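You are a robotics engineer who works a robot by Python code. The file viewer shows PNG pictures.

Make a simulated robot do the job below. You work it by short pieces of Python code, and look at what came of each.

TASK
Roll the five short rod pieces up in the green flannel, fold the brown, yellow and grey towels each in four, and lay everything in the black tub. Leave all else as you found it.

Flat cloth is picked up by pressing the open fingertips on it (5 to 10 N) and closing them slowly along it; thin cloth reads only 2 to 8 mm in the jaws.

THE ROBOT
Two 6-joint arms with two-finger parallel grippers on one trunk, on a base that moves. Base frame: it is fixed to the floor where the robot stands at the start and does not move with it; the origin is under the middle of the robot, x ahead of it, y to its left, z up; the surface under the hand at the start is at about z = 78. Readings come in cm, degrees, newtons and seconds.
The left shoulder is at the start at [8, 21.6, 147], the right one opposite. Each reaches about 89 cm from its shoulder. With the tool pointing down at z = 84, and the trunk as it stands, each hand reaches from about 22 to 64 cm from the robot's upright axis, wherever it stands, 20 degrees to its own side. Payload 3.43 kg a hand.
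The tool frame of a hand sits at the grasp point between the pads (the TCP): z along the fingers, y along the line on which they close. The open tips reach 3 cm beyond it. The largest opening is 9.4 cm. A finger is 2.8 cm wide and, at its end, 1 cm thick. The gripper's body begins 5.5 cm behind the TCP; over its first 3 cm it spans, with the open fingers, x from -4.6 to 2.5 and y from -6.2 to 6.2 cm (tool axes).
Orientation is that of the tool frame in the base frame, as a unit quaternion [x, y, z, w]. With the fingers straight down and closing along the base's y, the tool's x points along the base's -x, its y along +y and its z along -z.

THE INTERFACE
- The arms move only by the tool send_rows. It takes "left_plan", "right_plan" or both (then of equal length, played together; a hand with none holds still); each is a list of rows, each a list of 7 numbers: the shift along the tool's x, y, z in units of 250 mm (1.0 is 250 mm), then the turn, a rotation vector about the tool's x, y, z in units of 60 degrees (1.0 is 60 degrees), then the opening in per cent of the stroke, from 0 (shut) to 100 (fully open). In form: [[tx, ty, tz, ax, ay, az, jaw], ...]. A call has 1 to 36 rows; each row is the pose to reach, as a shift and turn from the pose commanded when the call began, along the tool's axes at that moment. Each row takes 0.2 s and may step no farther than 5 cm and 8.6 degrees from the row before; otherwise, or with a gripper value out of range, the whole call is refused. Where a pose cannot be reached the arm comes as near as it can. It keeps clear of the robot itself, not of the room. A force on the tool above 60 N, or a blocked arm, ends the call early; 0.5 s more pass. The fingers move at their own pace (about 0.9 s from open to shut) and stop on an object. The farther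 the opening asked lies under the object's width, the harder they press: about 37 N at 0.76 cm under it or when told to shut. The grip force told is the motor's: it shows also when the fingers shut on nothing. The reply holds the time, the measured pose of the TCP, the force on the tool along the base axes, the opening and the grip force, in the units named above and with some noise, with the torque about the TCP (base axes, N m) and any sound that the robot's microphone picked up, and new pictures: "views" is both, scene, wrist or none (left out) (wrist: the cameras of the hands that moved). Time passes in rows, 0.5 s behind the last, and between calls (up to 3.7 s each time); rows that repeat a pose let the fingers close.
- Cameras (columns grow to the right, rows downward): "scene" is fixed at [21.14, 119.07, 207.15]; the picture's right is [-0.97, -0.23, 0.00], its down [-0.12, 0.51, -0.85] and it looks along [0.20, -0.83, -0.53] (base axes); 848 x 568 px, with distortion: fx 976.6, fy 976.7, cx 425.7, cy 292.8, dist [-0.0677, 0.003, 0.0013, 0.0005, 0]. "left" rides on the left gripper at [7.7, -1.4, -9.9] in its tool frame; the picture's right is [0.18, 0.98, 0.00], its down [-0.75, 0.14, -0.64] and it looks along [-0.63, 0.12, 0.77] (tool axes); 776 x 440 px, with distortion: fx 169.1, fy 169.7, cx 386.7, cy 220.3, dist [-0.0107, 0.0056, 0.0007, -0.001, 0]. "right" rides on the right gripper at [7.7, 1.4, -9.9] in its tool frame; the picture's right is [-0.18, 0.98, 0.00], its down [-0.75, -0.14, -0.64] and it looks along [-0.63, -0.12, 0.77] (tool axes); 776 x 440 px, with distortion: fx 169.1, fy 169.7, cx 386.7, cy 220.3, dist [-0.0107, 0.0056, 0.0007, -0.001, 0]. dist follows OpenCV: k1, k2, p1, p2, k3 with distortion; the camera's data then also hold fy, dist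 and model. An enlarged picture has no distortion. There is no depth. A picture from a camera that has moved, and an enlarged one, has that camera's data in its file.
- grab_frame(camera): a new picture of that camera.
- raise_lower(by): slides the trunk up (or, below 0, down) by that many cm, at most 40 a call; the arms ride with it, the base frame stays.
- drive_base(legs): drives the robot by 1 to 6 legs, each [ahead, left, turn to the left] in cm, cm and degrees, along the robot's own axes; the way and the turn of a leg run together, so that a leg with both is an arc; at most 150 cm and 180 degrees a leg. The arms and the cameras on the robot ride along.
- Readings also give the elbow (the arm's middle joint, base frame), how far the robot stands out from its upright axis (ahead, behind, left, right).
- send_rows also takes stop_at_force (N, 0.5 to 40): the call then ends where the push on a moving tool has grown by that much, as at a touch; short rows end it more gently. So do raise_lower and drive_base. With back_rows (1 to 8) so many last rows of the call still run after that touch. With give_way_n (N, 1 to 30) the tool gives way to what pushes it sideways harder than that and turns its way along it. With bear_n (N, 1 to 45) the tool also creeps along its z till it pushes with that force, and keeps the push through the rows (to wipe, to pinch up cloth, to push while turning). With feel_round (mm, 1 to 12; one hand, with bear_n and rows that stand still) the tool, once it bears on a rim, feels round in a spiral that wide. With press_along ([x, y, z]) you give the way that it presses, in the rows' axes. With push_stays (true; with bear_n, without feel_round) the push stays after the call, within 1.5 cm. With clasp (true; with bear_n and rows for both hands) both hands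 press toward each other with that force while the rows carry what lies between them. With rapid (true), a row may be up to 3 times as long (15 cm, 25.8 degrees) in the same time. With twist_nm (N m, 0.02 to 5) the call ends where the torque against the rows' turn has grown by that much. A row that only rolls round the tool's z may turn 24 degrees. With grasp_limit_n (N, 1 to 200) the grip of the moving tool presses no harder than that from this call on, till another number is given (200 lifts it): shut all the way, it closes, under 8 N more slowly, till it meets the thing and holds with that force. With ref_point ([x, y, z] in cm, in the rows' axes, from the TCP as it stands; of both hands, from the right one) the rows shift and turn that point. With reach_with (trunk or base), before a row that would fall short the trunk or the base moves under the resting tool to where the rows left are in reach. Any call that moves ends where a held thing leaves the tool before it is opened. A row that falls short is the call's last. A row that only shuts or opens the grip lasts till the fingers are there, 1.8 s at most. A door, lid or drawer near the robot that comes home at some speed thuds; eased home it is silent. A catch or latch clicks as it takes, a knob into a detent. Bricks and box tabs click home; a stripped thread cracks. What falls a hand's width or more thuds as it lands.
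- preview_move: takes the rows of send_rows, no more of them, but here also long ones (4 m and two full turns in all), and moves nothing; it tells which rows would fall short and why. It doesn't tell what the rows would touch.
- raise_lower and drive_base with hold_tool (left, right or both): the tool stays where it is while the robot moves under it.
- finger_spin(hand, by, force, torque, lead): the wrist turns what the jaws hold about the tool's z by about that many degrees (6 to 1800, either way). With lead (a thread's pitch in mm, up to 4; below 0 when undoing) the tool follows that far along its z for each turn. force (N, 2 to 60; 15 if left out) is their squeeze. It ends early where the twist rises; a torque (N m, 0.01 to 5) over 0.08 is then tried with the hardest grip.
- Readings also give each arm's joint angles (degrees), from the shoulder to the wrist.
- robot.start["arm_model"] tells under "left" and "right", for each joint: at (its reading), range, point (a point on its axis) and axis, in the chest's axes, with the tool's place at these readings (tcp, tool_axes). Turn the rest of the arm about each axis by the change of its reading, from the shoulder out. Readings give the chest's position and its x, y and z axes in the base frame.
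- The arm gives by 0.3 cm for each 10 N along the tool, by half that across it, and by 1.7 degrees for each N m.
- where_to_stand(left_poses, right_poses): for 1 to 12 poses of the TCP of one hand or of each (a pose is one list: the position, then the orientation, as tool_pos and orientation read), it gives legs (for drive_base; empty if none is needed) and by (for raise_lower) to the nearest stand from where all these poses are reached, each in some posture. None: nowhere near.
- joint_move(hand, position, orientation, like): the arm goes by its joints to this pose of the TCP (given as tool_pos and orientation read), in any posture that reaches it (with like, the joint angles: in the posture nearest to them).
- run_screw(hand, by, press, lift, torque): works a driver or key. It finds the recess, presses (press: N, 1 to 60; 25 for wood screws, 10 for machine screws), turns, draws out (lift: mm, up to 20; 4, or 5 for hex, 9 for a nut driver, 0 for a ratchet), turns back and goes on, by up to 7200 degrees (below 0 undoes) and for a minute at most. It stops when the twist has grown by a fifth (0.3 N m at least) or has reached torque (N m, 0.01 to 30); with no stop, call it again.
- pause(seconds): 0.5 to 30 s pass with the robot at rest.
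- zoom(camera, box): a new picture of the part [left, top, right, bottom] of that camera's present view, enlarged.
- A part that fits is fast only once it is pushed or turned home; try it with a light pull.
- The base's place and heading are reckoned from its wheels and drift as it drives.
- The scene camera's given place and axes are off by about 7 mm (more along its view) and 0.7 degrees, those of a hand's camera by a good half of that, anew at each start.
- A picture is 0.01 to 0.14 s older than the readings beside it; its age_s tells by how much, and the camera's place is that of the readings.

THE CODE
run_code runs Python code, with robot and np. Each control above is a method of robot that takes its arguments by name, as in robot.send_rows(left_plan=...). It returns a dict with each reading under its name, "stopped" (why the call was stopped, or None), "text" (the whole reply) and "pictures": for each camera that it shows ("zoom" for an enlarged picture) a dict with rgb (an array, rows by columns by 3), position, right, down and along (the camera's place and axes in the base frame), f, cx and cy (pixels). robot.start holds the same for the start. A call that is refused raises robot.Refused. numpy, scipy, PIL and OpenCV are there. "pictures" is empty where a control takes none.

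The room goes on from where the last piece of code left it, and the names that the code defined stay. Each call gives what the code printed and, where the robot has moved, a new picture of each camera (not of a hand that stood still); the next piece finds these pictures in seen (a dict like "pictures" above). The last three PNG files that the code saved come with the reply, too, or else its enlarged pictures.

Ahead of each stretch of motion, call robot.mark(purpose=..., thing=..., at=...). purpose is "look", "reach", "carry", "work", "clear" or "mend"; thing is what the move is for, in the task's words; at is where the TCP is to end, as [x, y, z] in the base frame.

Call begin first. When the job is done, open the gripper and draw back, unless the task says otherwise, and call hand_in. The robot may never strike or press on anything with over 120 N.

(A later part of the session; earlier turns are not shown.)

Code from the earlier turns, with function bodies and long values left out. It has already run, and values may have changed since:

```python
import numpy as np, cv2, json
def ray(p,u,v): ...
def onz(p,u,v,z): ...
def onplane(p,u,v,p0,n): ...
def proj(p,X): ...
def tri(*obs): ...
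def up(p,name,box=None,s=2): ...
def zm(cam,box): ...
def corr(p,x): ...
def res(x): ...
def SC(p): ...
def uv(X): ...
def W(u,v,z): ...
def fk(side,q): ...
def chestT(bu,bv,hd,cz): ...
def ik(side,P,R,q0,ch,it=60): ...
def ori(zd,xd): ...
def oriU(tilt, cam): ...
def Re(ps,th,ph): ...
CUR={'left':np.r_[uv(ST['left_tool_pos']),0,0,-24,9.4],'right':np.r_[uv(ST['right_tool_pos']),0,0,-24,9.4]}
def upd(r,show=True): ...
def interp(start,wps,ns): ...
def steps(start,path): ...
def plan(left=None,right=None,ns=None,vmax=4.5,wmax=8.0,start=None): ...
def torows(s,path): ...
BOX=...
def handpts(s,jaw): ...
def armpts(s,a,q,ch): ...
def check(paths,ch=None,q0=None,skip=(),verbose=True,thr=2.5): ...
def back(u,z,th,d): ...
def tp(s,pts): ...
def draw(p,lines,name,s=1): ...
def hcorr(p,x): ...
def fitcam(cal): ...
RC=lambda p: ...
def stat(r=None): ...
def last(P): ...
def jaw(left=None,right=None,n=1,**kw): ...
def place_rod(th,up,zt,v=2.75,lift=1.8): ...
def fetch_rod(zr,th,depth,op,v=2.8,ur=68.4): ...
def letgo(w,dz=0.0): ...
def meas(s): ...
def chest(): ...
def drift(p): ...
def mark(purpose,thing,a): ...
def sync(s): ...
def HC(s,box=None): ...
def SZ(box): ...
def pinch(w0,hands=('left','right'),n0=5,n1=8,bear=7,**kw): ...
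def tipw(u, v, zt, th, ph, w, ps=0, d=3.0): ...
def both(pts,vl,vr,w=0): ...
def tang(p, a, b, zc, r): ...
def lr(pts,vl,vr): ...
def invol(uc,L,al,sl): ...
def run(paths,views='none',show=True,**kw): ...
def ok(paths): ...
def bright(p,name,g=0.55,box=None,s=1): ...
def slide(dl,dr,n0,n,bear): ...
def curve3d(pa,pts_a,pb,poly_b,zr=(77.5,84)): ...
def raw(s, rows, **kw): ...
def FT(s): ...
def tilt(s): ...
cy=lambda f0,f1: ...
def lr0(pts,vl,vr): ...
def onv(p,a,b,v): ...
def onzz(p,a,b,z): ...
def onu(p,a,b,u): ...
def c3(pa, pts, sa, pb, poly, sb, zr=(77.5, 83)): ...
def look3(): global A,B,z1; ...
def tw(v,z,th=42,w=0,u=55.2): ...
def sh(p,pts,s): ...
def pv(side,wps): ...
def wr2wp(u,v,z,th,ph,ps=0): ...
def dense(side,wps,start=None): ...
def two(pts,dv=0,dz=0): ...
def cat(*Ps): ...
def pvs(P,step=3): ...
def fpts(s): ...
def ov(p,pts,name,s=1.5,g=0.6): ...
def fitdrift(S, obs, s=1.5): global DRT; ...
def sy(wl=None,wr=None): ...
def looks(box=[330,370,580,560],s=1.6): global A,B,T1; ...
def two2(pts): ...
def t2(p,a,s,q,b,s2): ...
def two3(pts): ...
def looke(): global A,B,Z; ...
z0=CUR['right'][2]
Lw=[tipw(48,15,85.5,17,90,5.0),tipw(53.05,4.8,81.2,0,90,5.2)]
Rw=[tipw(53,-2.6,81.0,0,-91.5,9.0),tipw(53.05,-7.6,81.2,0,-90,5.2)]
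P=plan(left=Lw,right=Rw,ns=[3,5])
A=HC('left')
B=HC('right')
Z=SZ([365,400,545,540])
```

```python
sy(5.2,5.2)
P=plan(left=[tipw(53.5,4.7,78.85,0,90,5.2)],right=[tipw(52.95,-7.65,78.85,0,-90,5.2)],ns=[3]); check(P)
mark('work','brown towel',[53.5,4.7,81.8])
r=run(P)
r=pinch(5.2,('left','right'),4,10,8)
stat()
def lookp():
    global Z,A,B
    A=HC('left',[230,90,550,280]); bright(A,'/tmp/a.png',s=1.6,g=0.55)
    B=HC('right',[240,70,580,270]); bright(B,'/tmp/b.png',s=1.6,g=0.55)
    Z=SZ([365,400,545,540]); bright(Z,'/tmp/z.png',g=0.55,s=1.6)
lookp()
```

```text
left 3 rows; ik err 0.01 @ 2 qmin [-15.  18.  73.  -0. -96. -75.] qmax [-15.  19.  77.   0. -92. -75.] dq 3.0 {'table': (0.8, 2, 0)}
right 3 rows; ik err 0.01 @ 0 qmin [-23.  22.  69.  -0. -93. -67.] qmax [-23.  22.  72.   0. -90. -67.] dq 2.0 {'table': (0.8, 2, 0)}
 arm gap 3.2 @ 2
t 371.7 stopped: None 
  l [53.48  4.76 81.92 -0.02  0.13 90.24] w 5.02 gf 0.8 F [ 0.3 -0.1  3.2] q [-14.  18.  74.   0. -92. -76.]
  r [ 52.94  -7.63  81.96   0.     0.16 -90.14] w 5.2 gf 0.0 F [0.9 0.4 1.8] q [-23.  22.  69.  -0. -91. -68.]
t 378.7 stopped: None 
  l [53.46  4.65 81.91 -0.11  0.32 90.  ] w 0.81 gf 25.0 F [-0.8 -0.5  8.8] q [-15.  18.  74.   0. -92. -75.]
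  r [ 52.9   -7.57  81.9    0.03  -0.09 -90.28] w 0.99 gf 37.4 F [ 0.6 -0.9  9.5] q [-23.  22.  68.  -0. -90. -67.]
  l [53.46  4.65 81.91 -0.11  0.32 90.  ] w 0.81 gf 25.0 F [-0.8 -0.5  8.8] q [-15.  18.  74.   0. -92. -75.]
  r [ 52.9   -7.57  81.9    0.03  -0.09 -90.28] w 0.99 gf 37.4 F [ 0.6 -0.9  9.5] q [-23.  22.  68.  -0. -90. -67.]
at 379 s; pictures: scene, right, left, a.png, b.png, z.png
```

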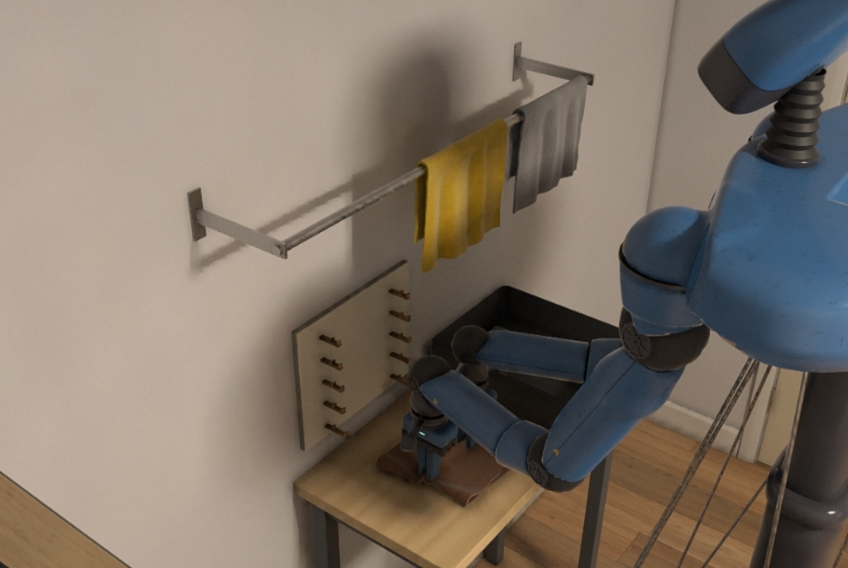

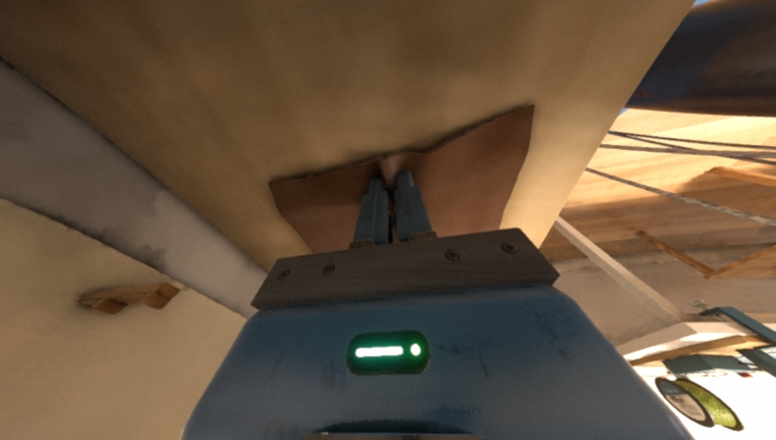

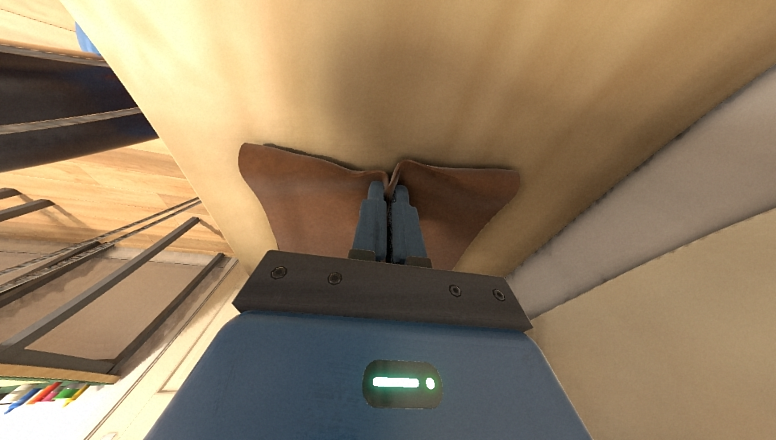

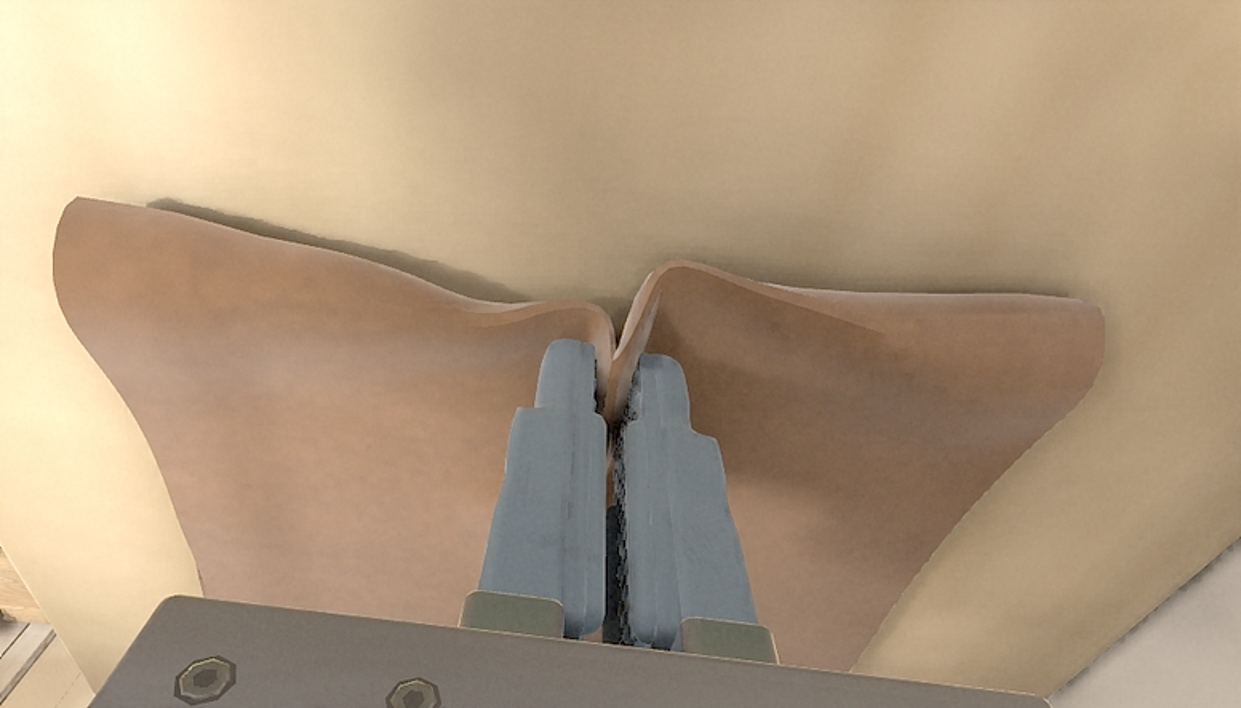

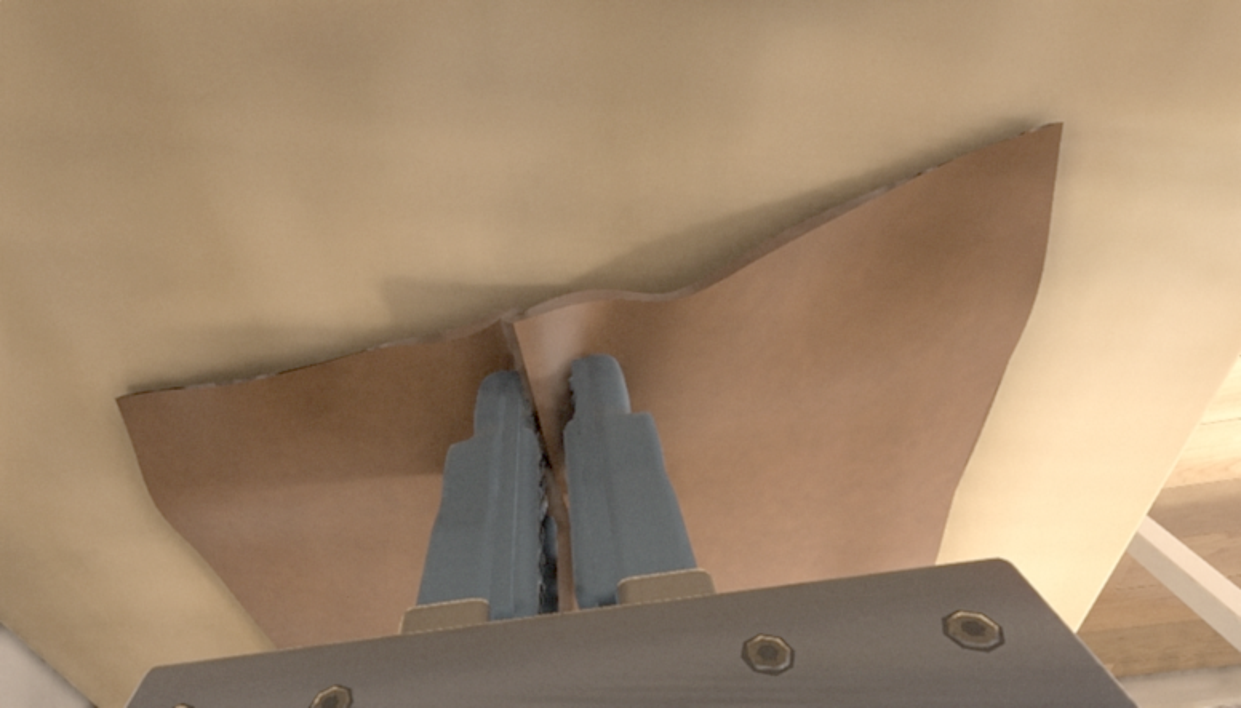

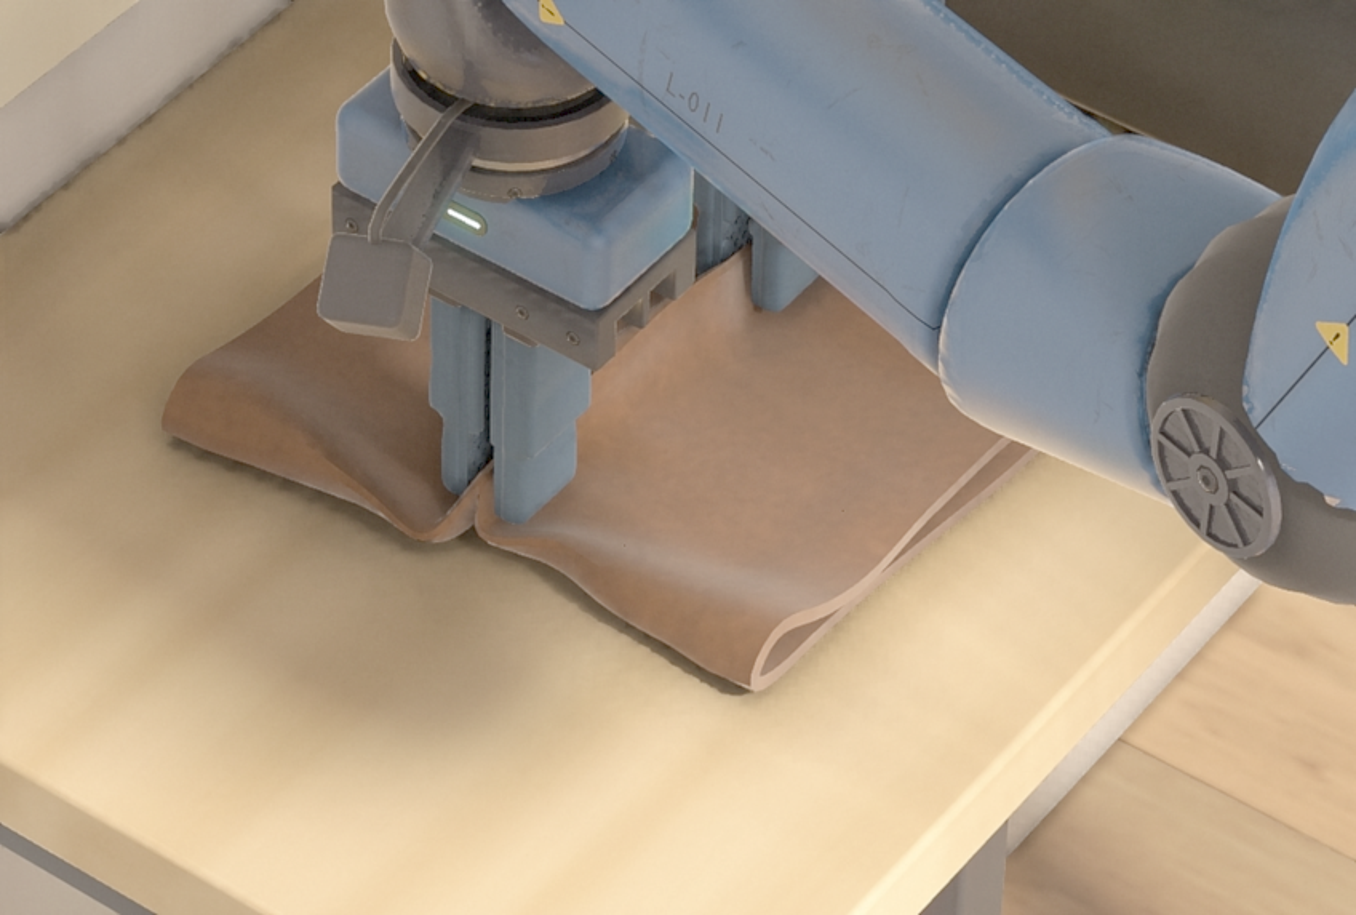

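```python
stat()
lookp()
```

```text
  l [53.46  4.65 81.91 -0.11  0.32 90.  ] w 0.81 gf 25.0 F [-0.8 -0.5  8.8] q [-15.  18.  74.   0. -92. -75.]
  r [ 52.9   -7.57  81.9    0.03  -0.09 -90.28] w 0.99 gf 37.4 F [ 0.6 -0.9  9.5] q [-23.  22.  68.  -0. -90. -67.]
at 379 s; pictures: a.png, b.png, z.png
```

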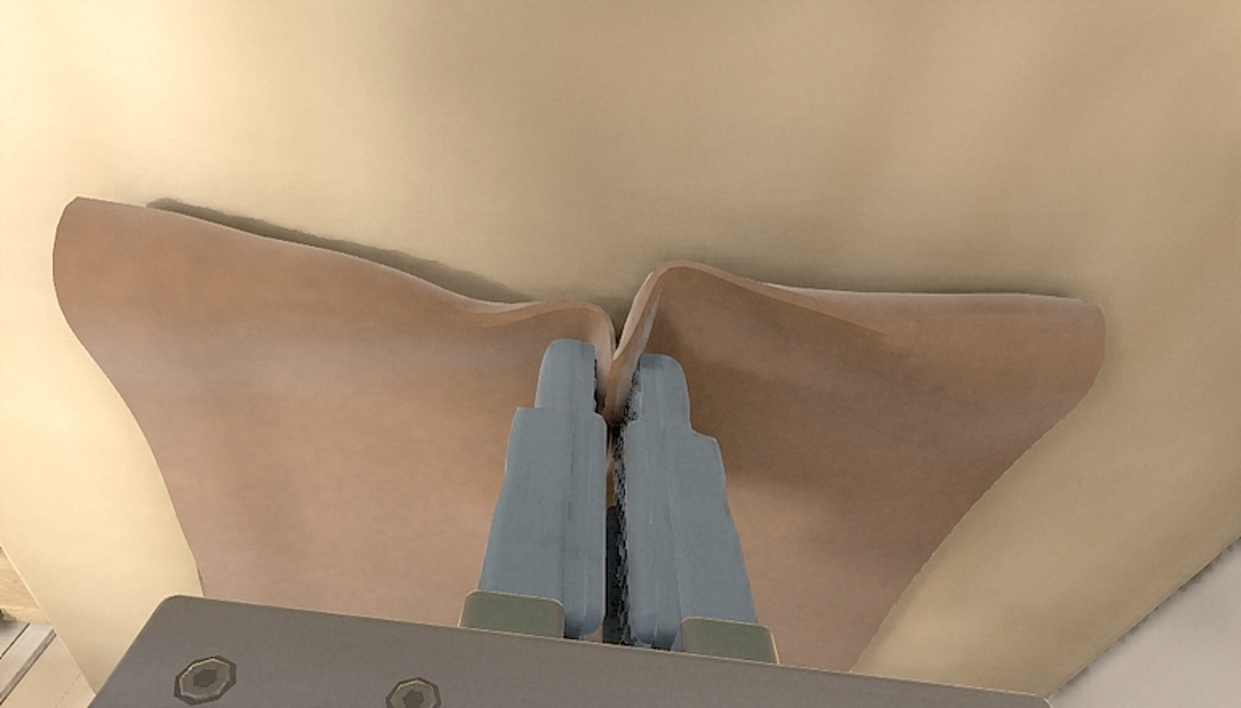

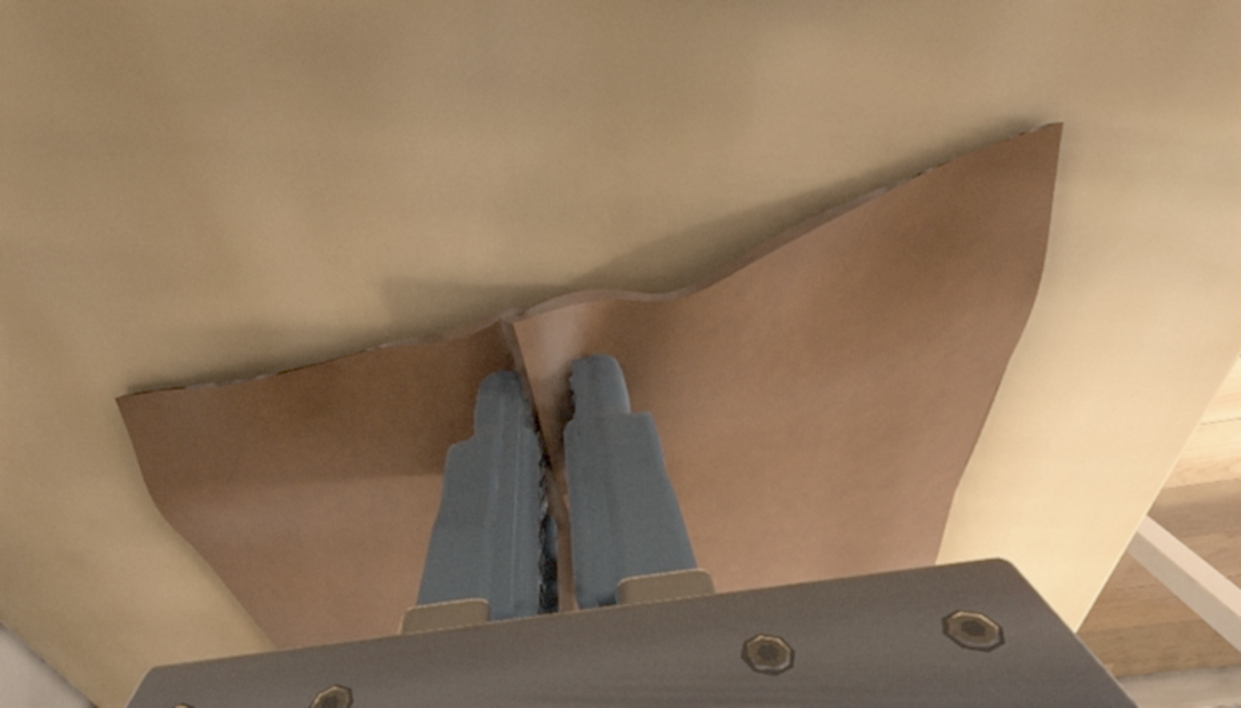

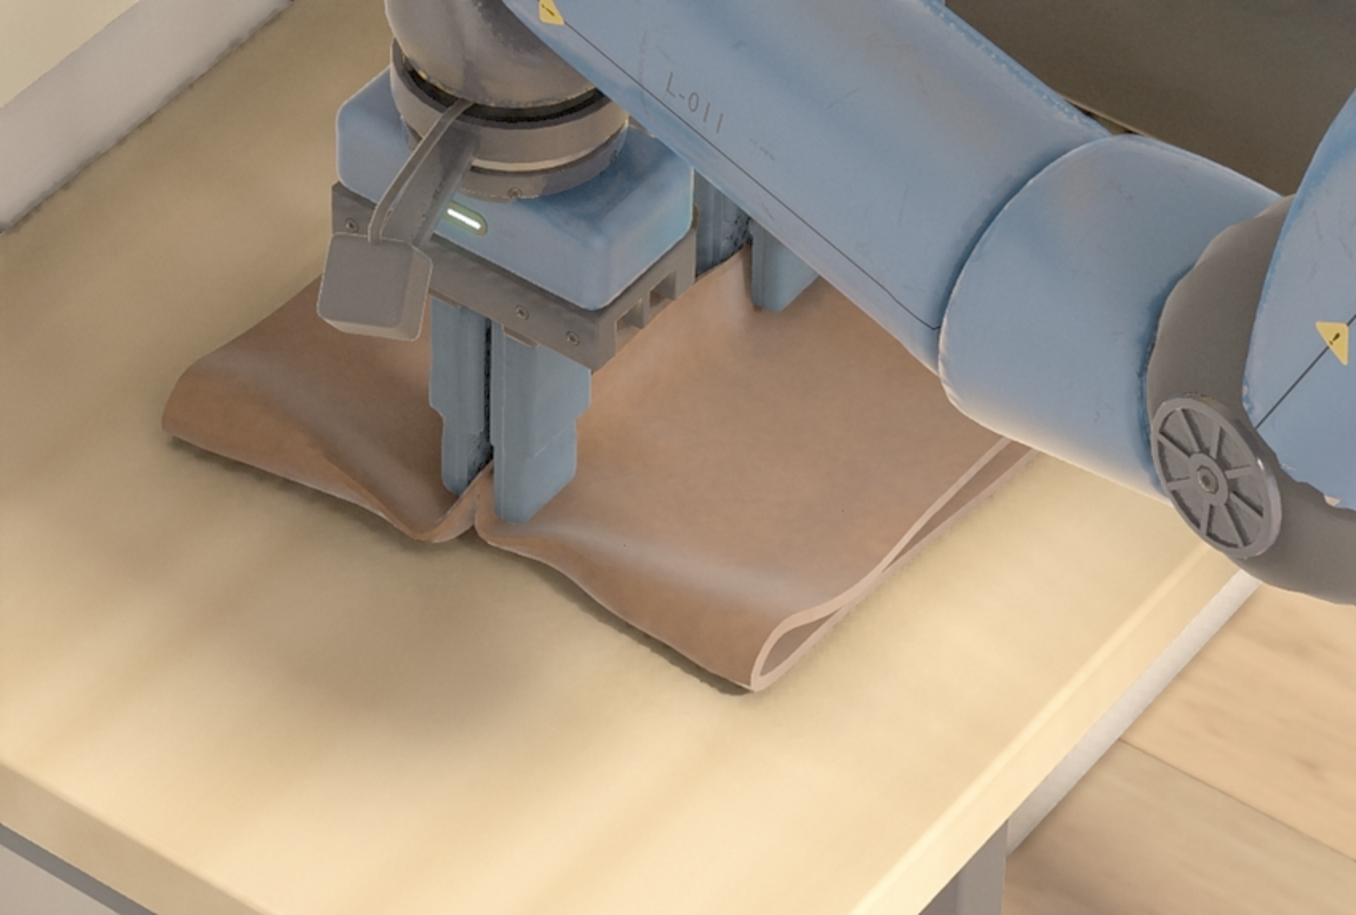

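```python
sy(0,0)
BOX.pop('brown',None)
vL,vR=4.65,-7.57
P=plan(**two3([(53.3,53.0,84.0,84.0,0,0)]),ns=[6])
check(P); 
mark('carry','brown towel',P['left'][-1])
r=run(P)
lookp()
```

```text
left 6 rows; ik err 0.0 @ 0 qmin [ -15.   18.   74.   -0. -101.  -75.] qmax [-15.  19.  83.   0. -93. -75.] dq 2.0 {'table': (1.3, 0, 37)}
right 6 rows; ik err 0.0 @ 5 qmin [ -23.   22.   69.    0. -100.  -68.] qmax [-23.  22.  77.   0. -91. -67.] dq 2.0 {'table': (1.3, 0, 37)}
 arm gap 3.0 @ 5
t 380.3 stopped: None 
  l [53.34  4.69 86.66 -0.   -0.   90.1 ] w 0.78 gf 23.5 F [ 0.1 -0.9  0.7] q [ -15.   18.   83.    0. -101.  -75.]
  r [ 53.07  -7.63  86.64  -0.02  -0.13 -89.92] w 0.83 gf 31.0 F [ 0.4  1.1 -0.2] q [-23.  22.  77.   0. -99. -67.]
at 380 s; pictures: scene, right, left, a.png, b.png, z.png
```

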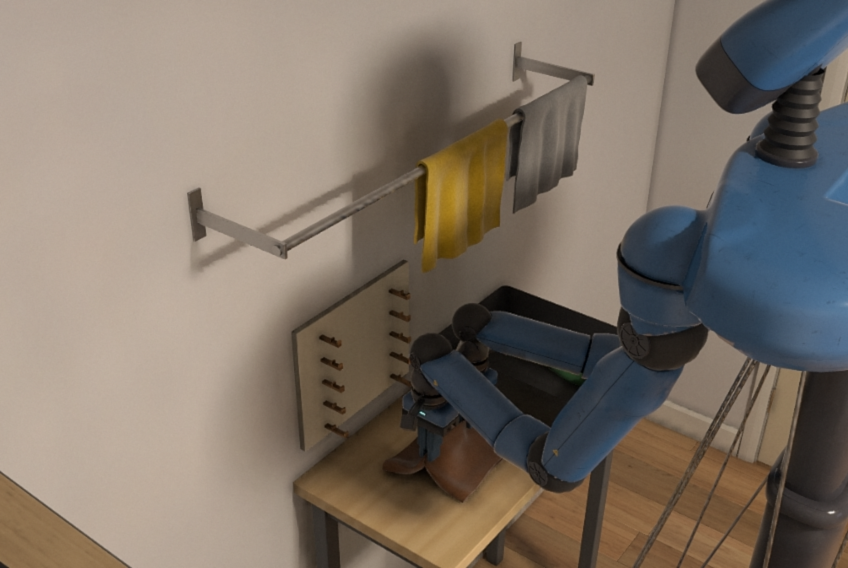

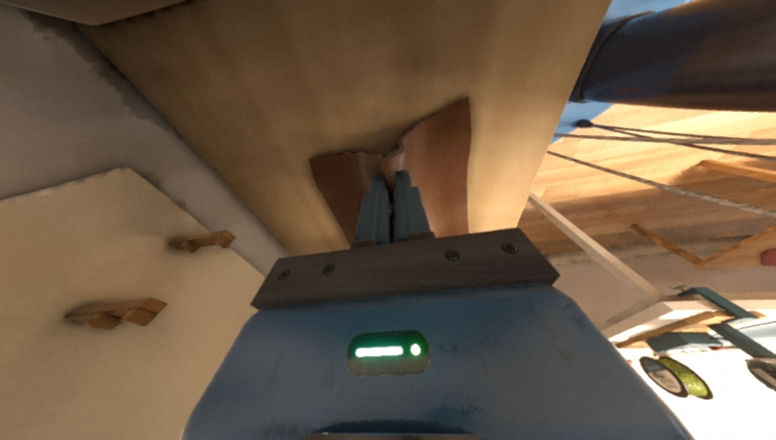

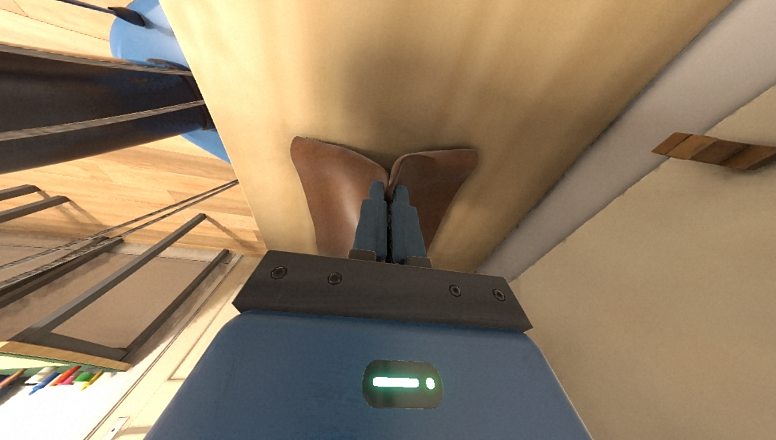

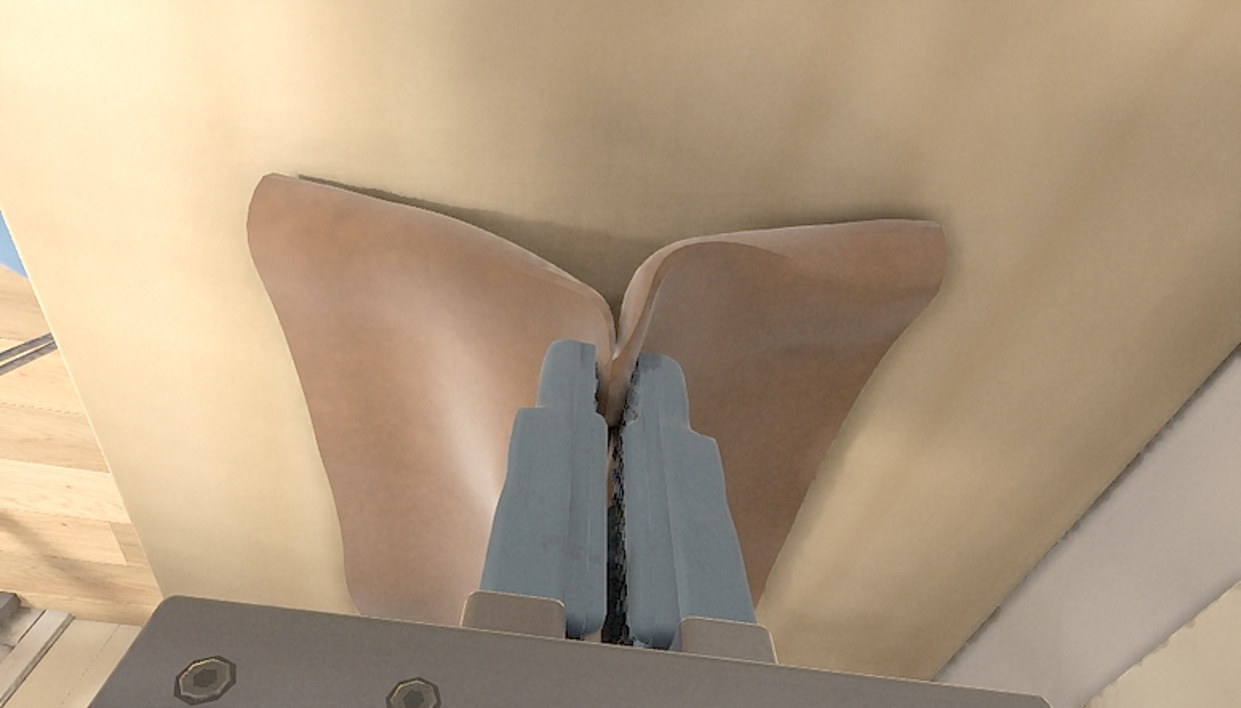

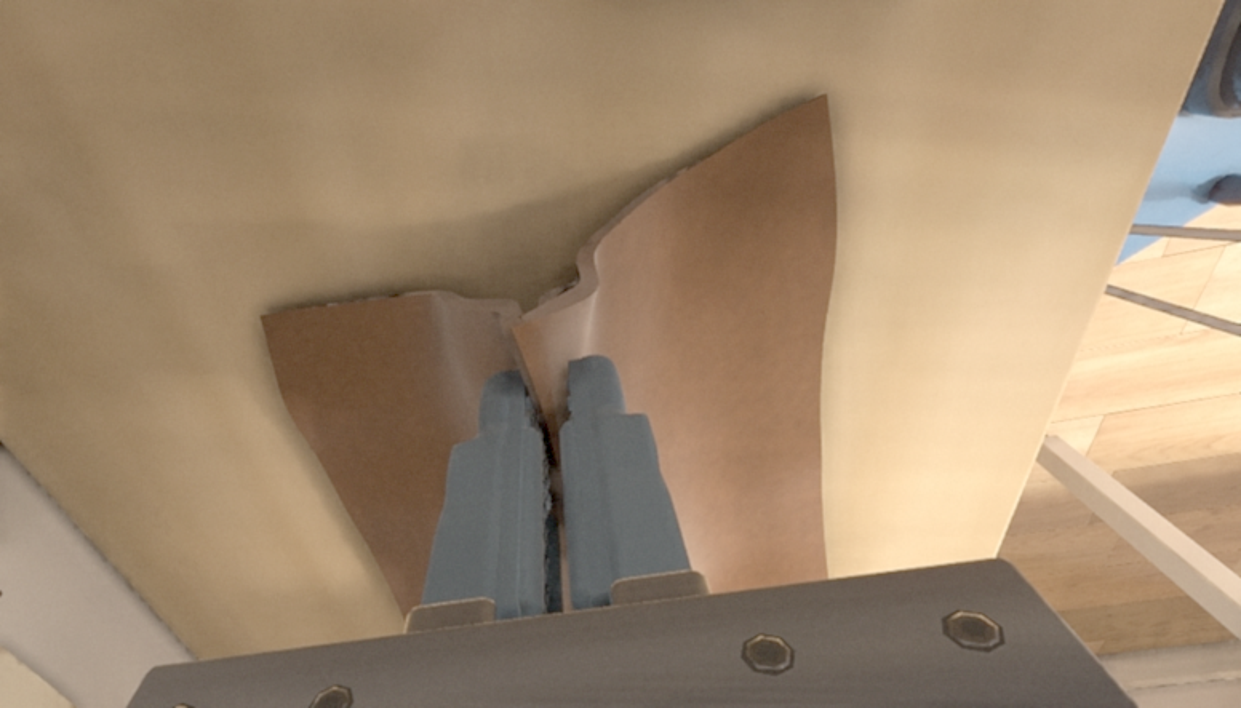

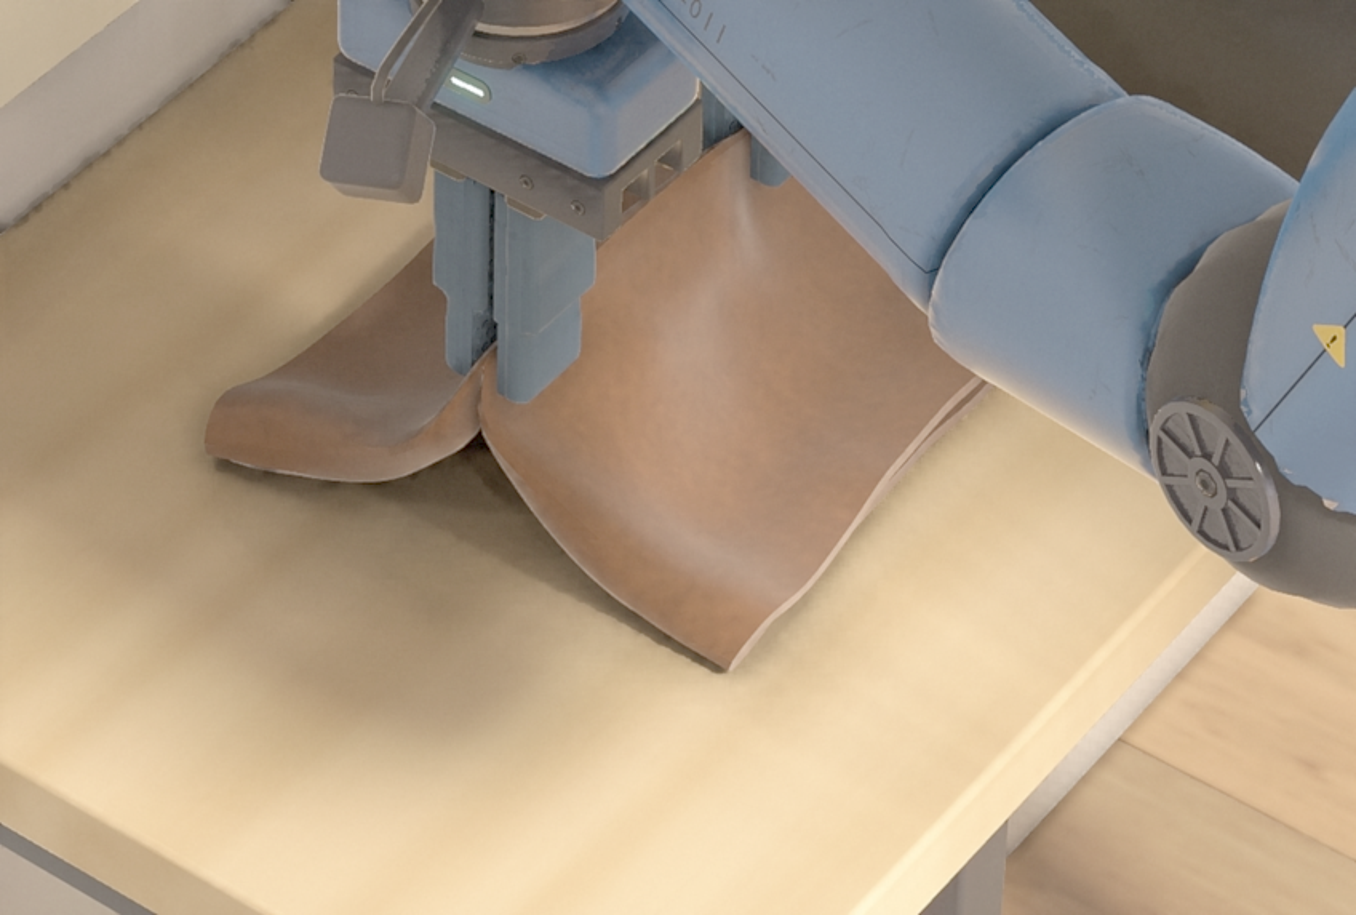

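```python
B=HC('right',[355,125,425,185]); bright(B,'/tmp/b.png',s=1.6,g=0.45)
A=HC('left',[355,140,425,210]); bright(A,'/tmp/a.png',s=1.4,g=0.5)
Z=SZ([405,420,505,510]); bright(Z,'/tmp/z.png',g=0.4,s=1.8)
```

```text
at 380 s; pictures: b.png, a.png, z.png
```

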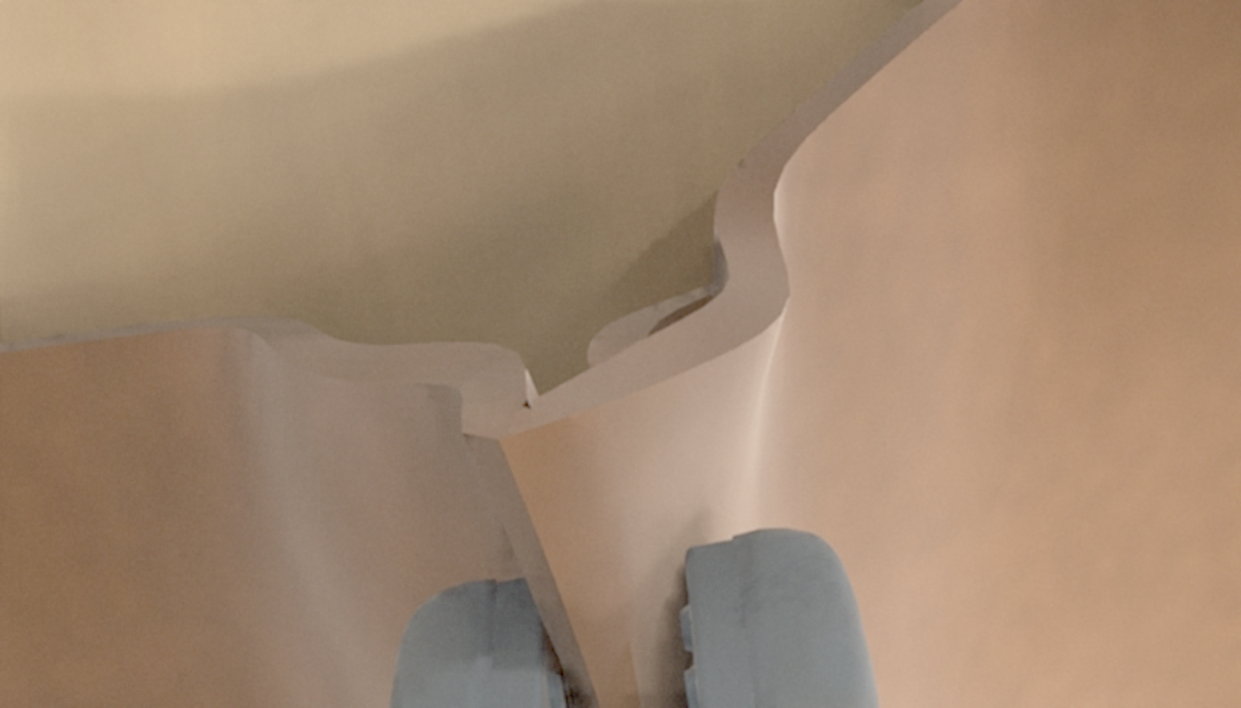

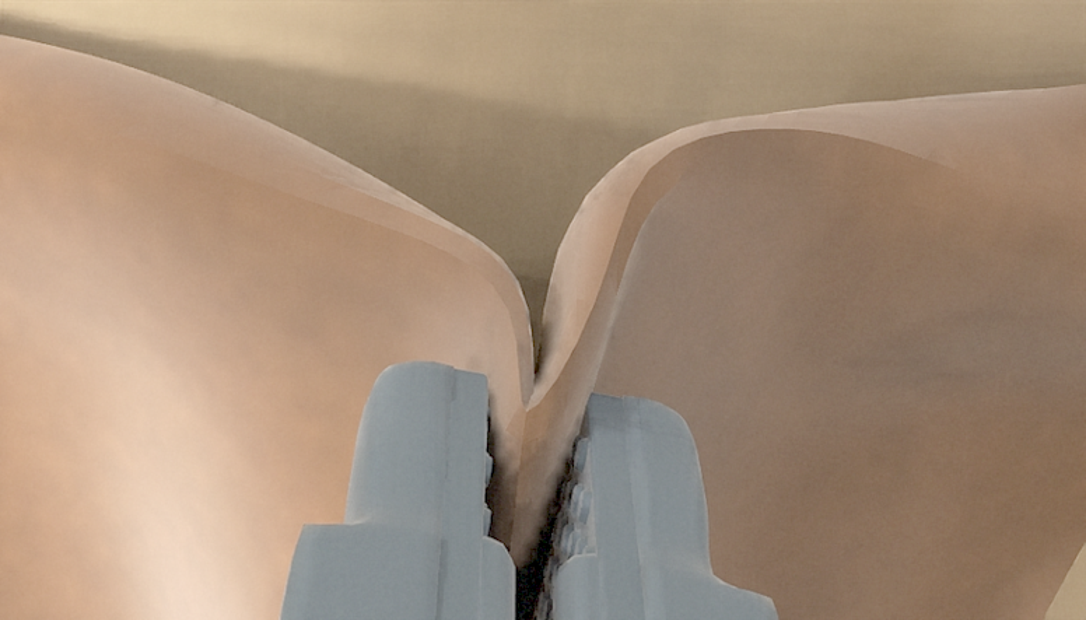

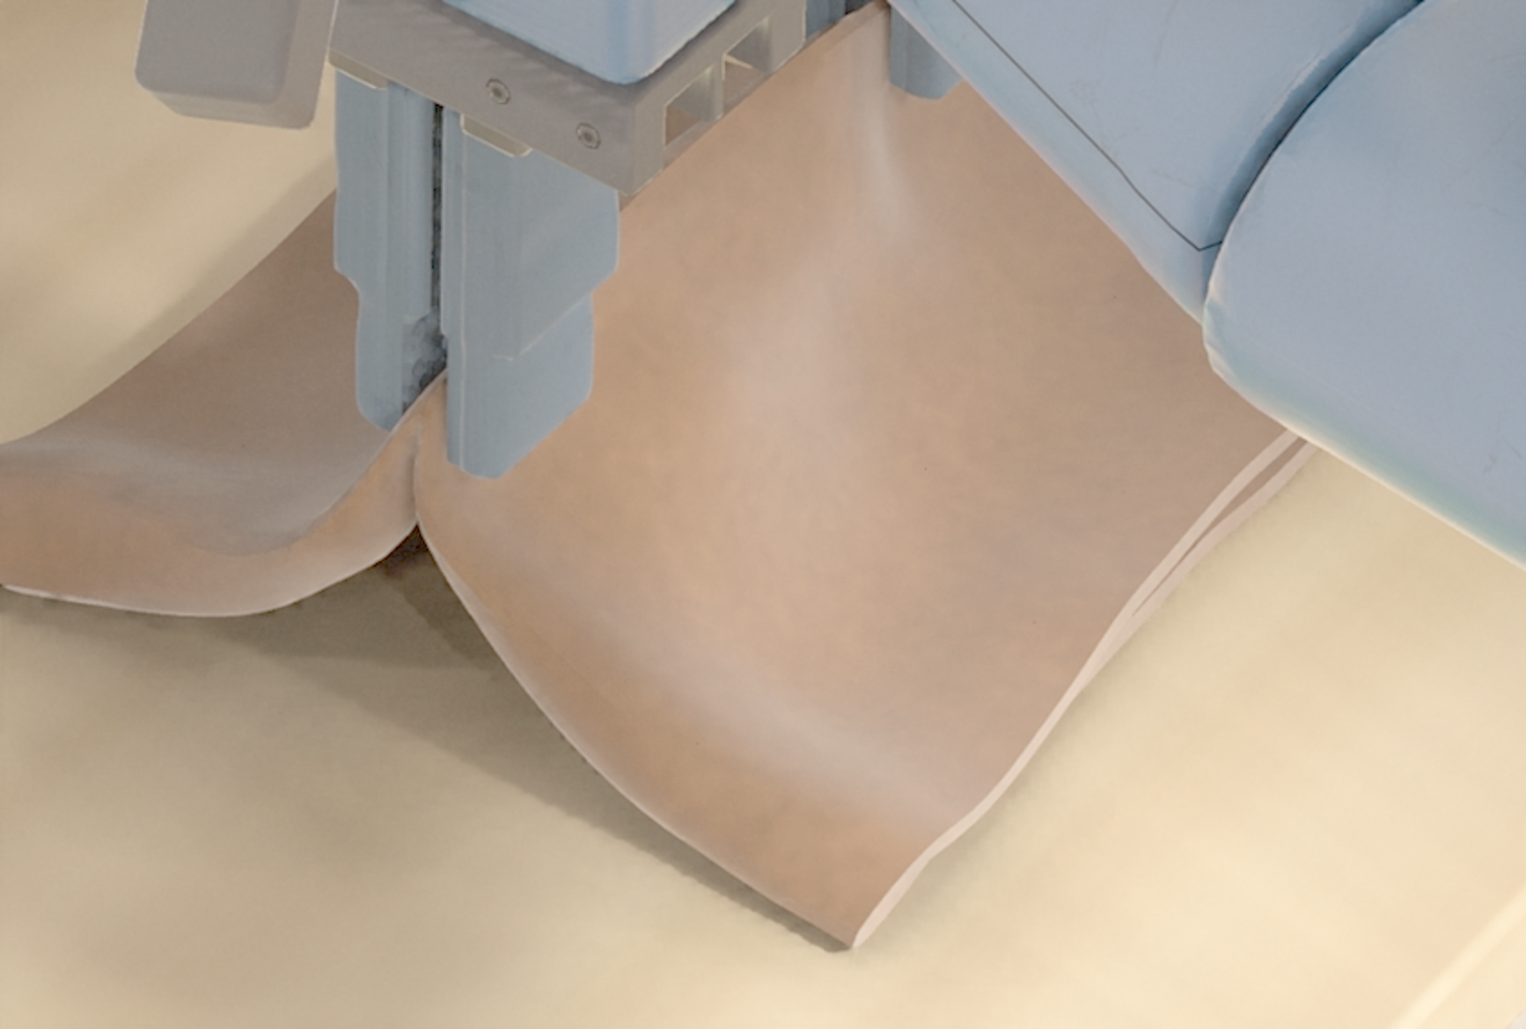

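```python
sy(0,0)
BOX['tubL']=[37,72.8,-21.3,-20.6,78,88]; BOX['tubR']=[37,72.8,-51,-50.3,78,88]; BOX['tubN']=[36.7,37.4,-51,-20.6,78,88]; BOX['tubF']=[72.3,73,-51,-20.6,78,88]
def twoC(pts,h=6.15):
    # (u, vcentre, ztip, theta, w)
    return dict(left=[tipw(u,v+h,z,t,90,w) for u,v,z,t,w in pts],right=[tipw(u,v-h,z,t,-90,w) for u,v,z,t,w in pts])
D=twoC([(53.4,-1.5,91,10,0),(54.5,-3,98.5,25,0),(56.5,-11,101.5,30,0),(60,-24,101.5,30,0),(62,-30.8,98,30,0)])
P=plan(**D,ns=[5,4,4,4,5])
Q=check(P); print(ok(P))
st={s:P[s][-1] for s in P}
D2=twoC([(63.5,-30.8,90,30,0),(60.5,-30.8,86,30,0),(56.5,-30.8,82.5,30,0),(53.5,-30.8,80.5,30,0)])
P2=plan(**D2,ns=[5,3,3,3],start=st)
check(P2,q0={s:Q[s][-1] for s in Q},thr=4); 
PP={s:np.vstack([P[s],P2[s]]) for s in P}
print(ok(PP))
```

```text
left 22 rows; ik err 0.0 @ 0 qmin [ -44.   12.   62.  -21. -106.  -75.] qmax [-15.  43. 115.  -0. -83. -47.] dq 7.0 {'yellow': (1.4, 17, 66), 'grey': (1.2, 19, 66)}
right 22 rows; ik err 0.0 @ 21 qmin [ -26.   13.   79.  -11. -105. -102.] qmax [ 14.  21. 119.   7. -93. -67.] dq 6.0 {'grey': (1.1, 18, 66)}
 arm gap 3.1 @ 5
True
left 14 rows; ik err 0.01 @ 0 qmin [-51.  32.  40. -26. -81. -47.] qmax [-43.  46.  60. -21. -63. -31.] dq 6.0 {'table': (2.0, 13, 31), 'grey': (2.0, 0, 66), 'tubL': (0.8, 9, 54)}
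right 14 rows; ik err 0.01 @ 0 qmin [  13.   -1.   91.    7.  -92. -109.] qmax [  17.   18.  103.    9.  -66. -102.] dq 4.0 {'table': (2.0, 13, 1), 'grey': (2.0, 0, 66)}
 arm gap 3.1 @ 1
True
at 380 s; pictures: scene
```

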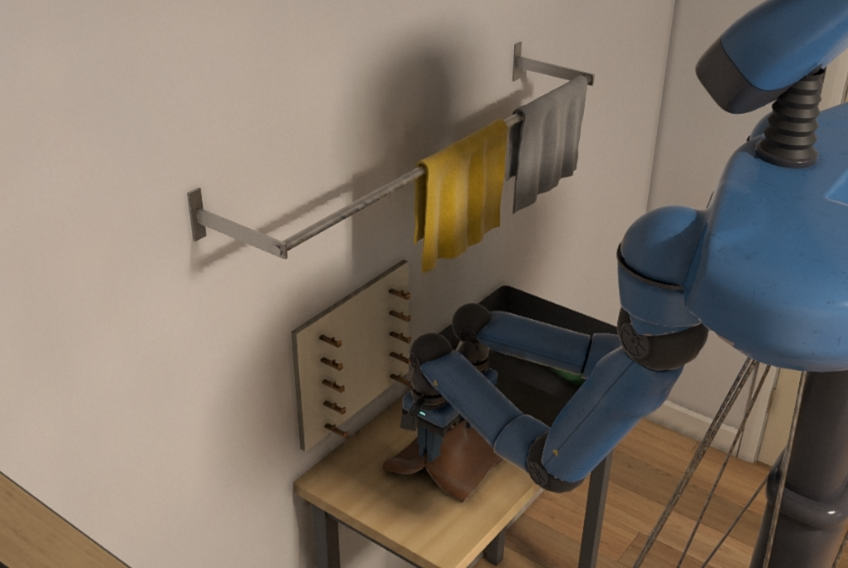

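```python
D=twoC([(53.4,-1.5,91,10,0),(54,-3,98.5,25,0),(55,-11,101.3,31,0),(56,-24,101.3,31,0),(57.5,-30.8,100.5,30,0)])
P=plan(**D,ns=[5,4,4,4,5])
Q=check(P,thr=4)
if ok(P):
    mark('carry','brown towel',P['left'][-1])
    r=run(P)
    A=HC('left',[230,60,550,280]); bright(A,'/tmp/a.png',s=1.5,g=0.55)
    B=HC('right',[240,60,580,280]); bright(B,'/tmp/b.png',s=1.5,g=0.55)
    Z=SZ([450,270,640,440]); bright(Z,'/tmp/z.png',g=0.5,s=1.6)
```

```text
left 22 rows; ik err 0.0 @ 21 qmin [ -48.   12.   75.  -22. -106.  -75.] qmax [-15.  38. 117.  -0. -92. -47.] dq 6.0 {}
right 22 rows; ik err 0.0 @ 0 qmin [ -26.    9.   79.  -11. -105. -102.] qmax [  15.   21.  123.    8. -100.  -67.] dq 6.0 {}
 arm gap 3.1 @ 5
t 385.2 stopped: None 
  l [ 56.02 -24.69 103.03   0.12  29.93  89.9 ] w 0.7 gf 21.2 F [-0.5 -1.   1.8] q [-48.  38.  75. -22. -92. -47.]
  r [ 55.96 -36.99 103.03   0.09  30.35 -90.03] w 0.78 gf 29.2 F [-1.3  0.5 -0.2] q [  16.   13.  116.    8. -100. -102.]
at 386 s; pictures: scene, right, left, a.png, b.png, z.png
```

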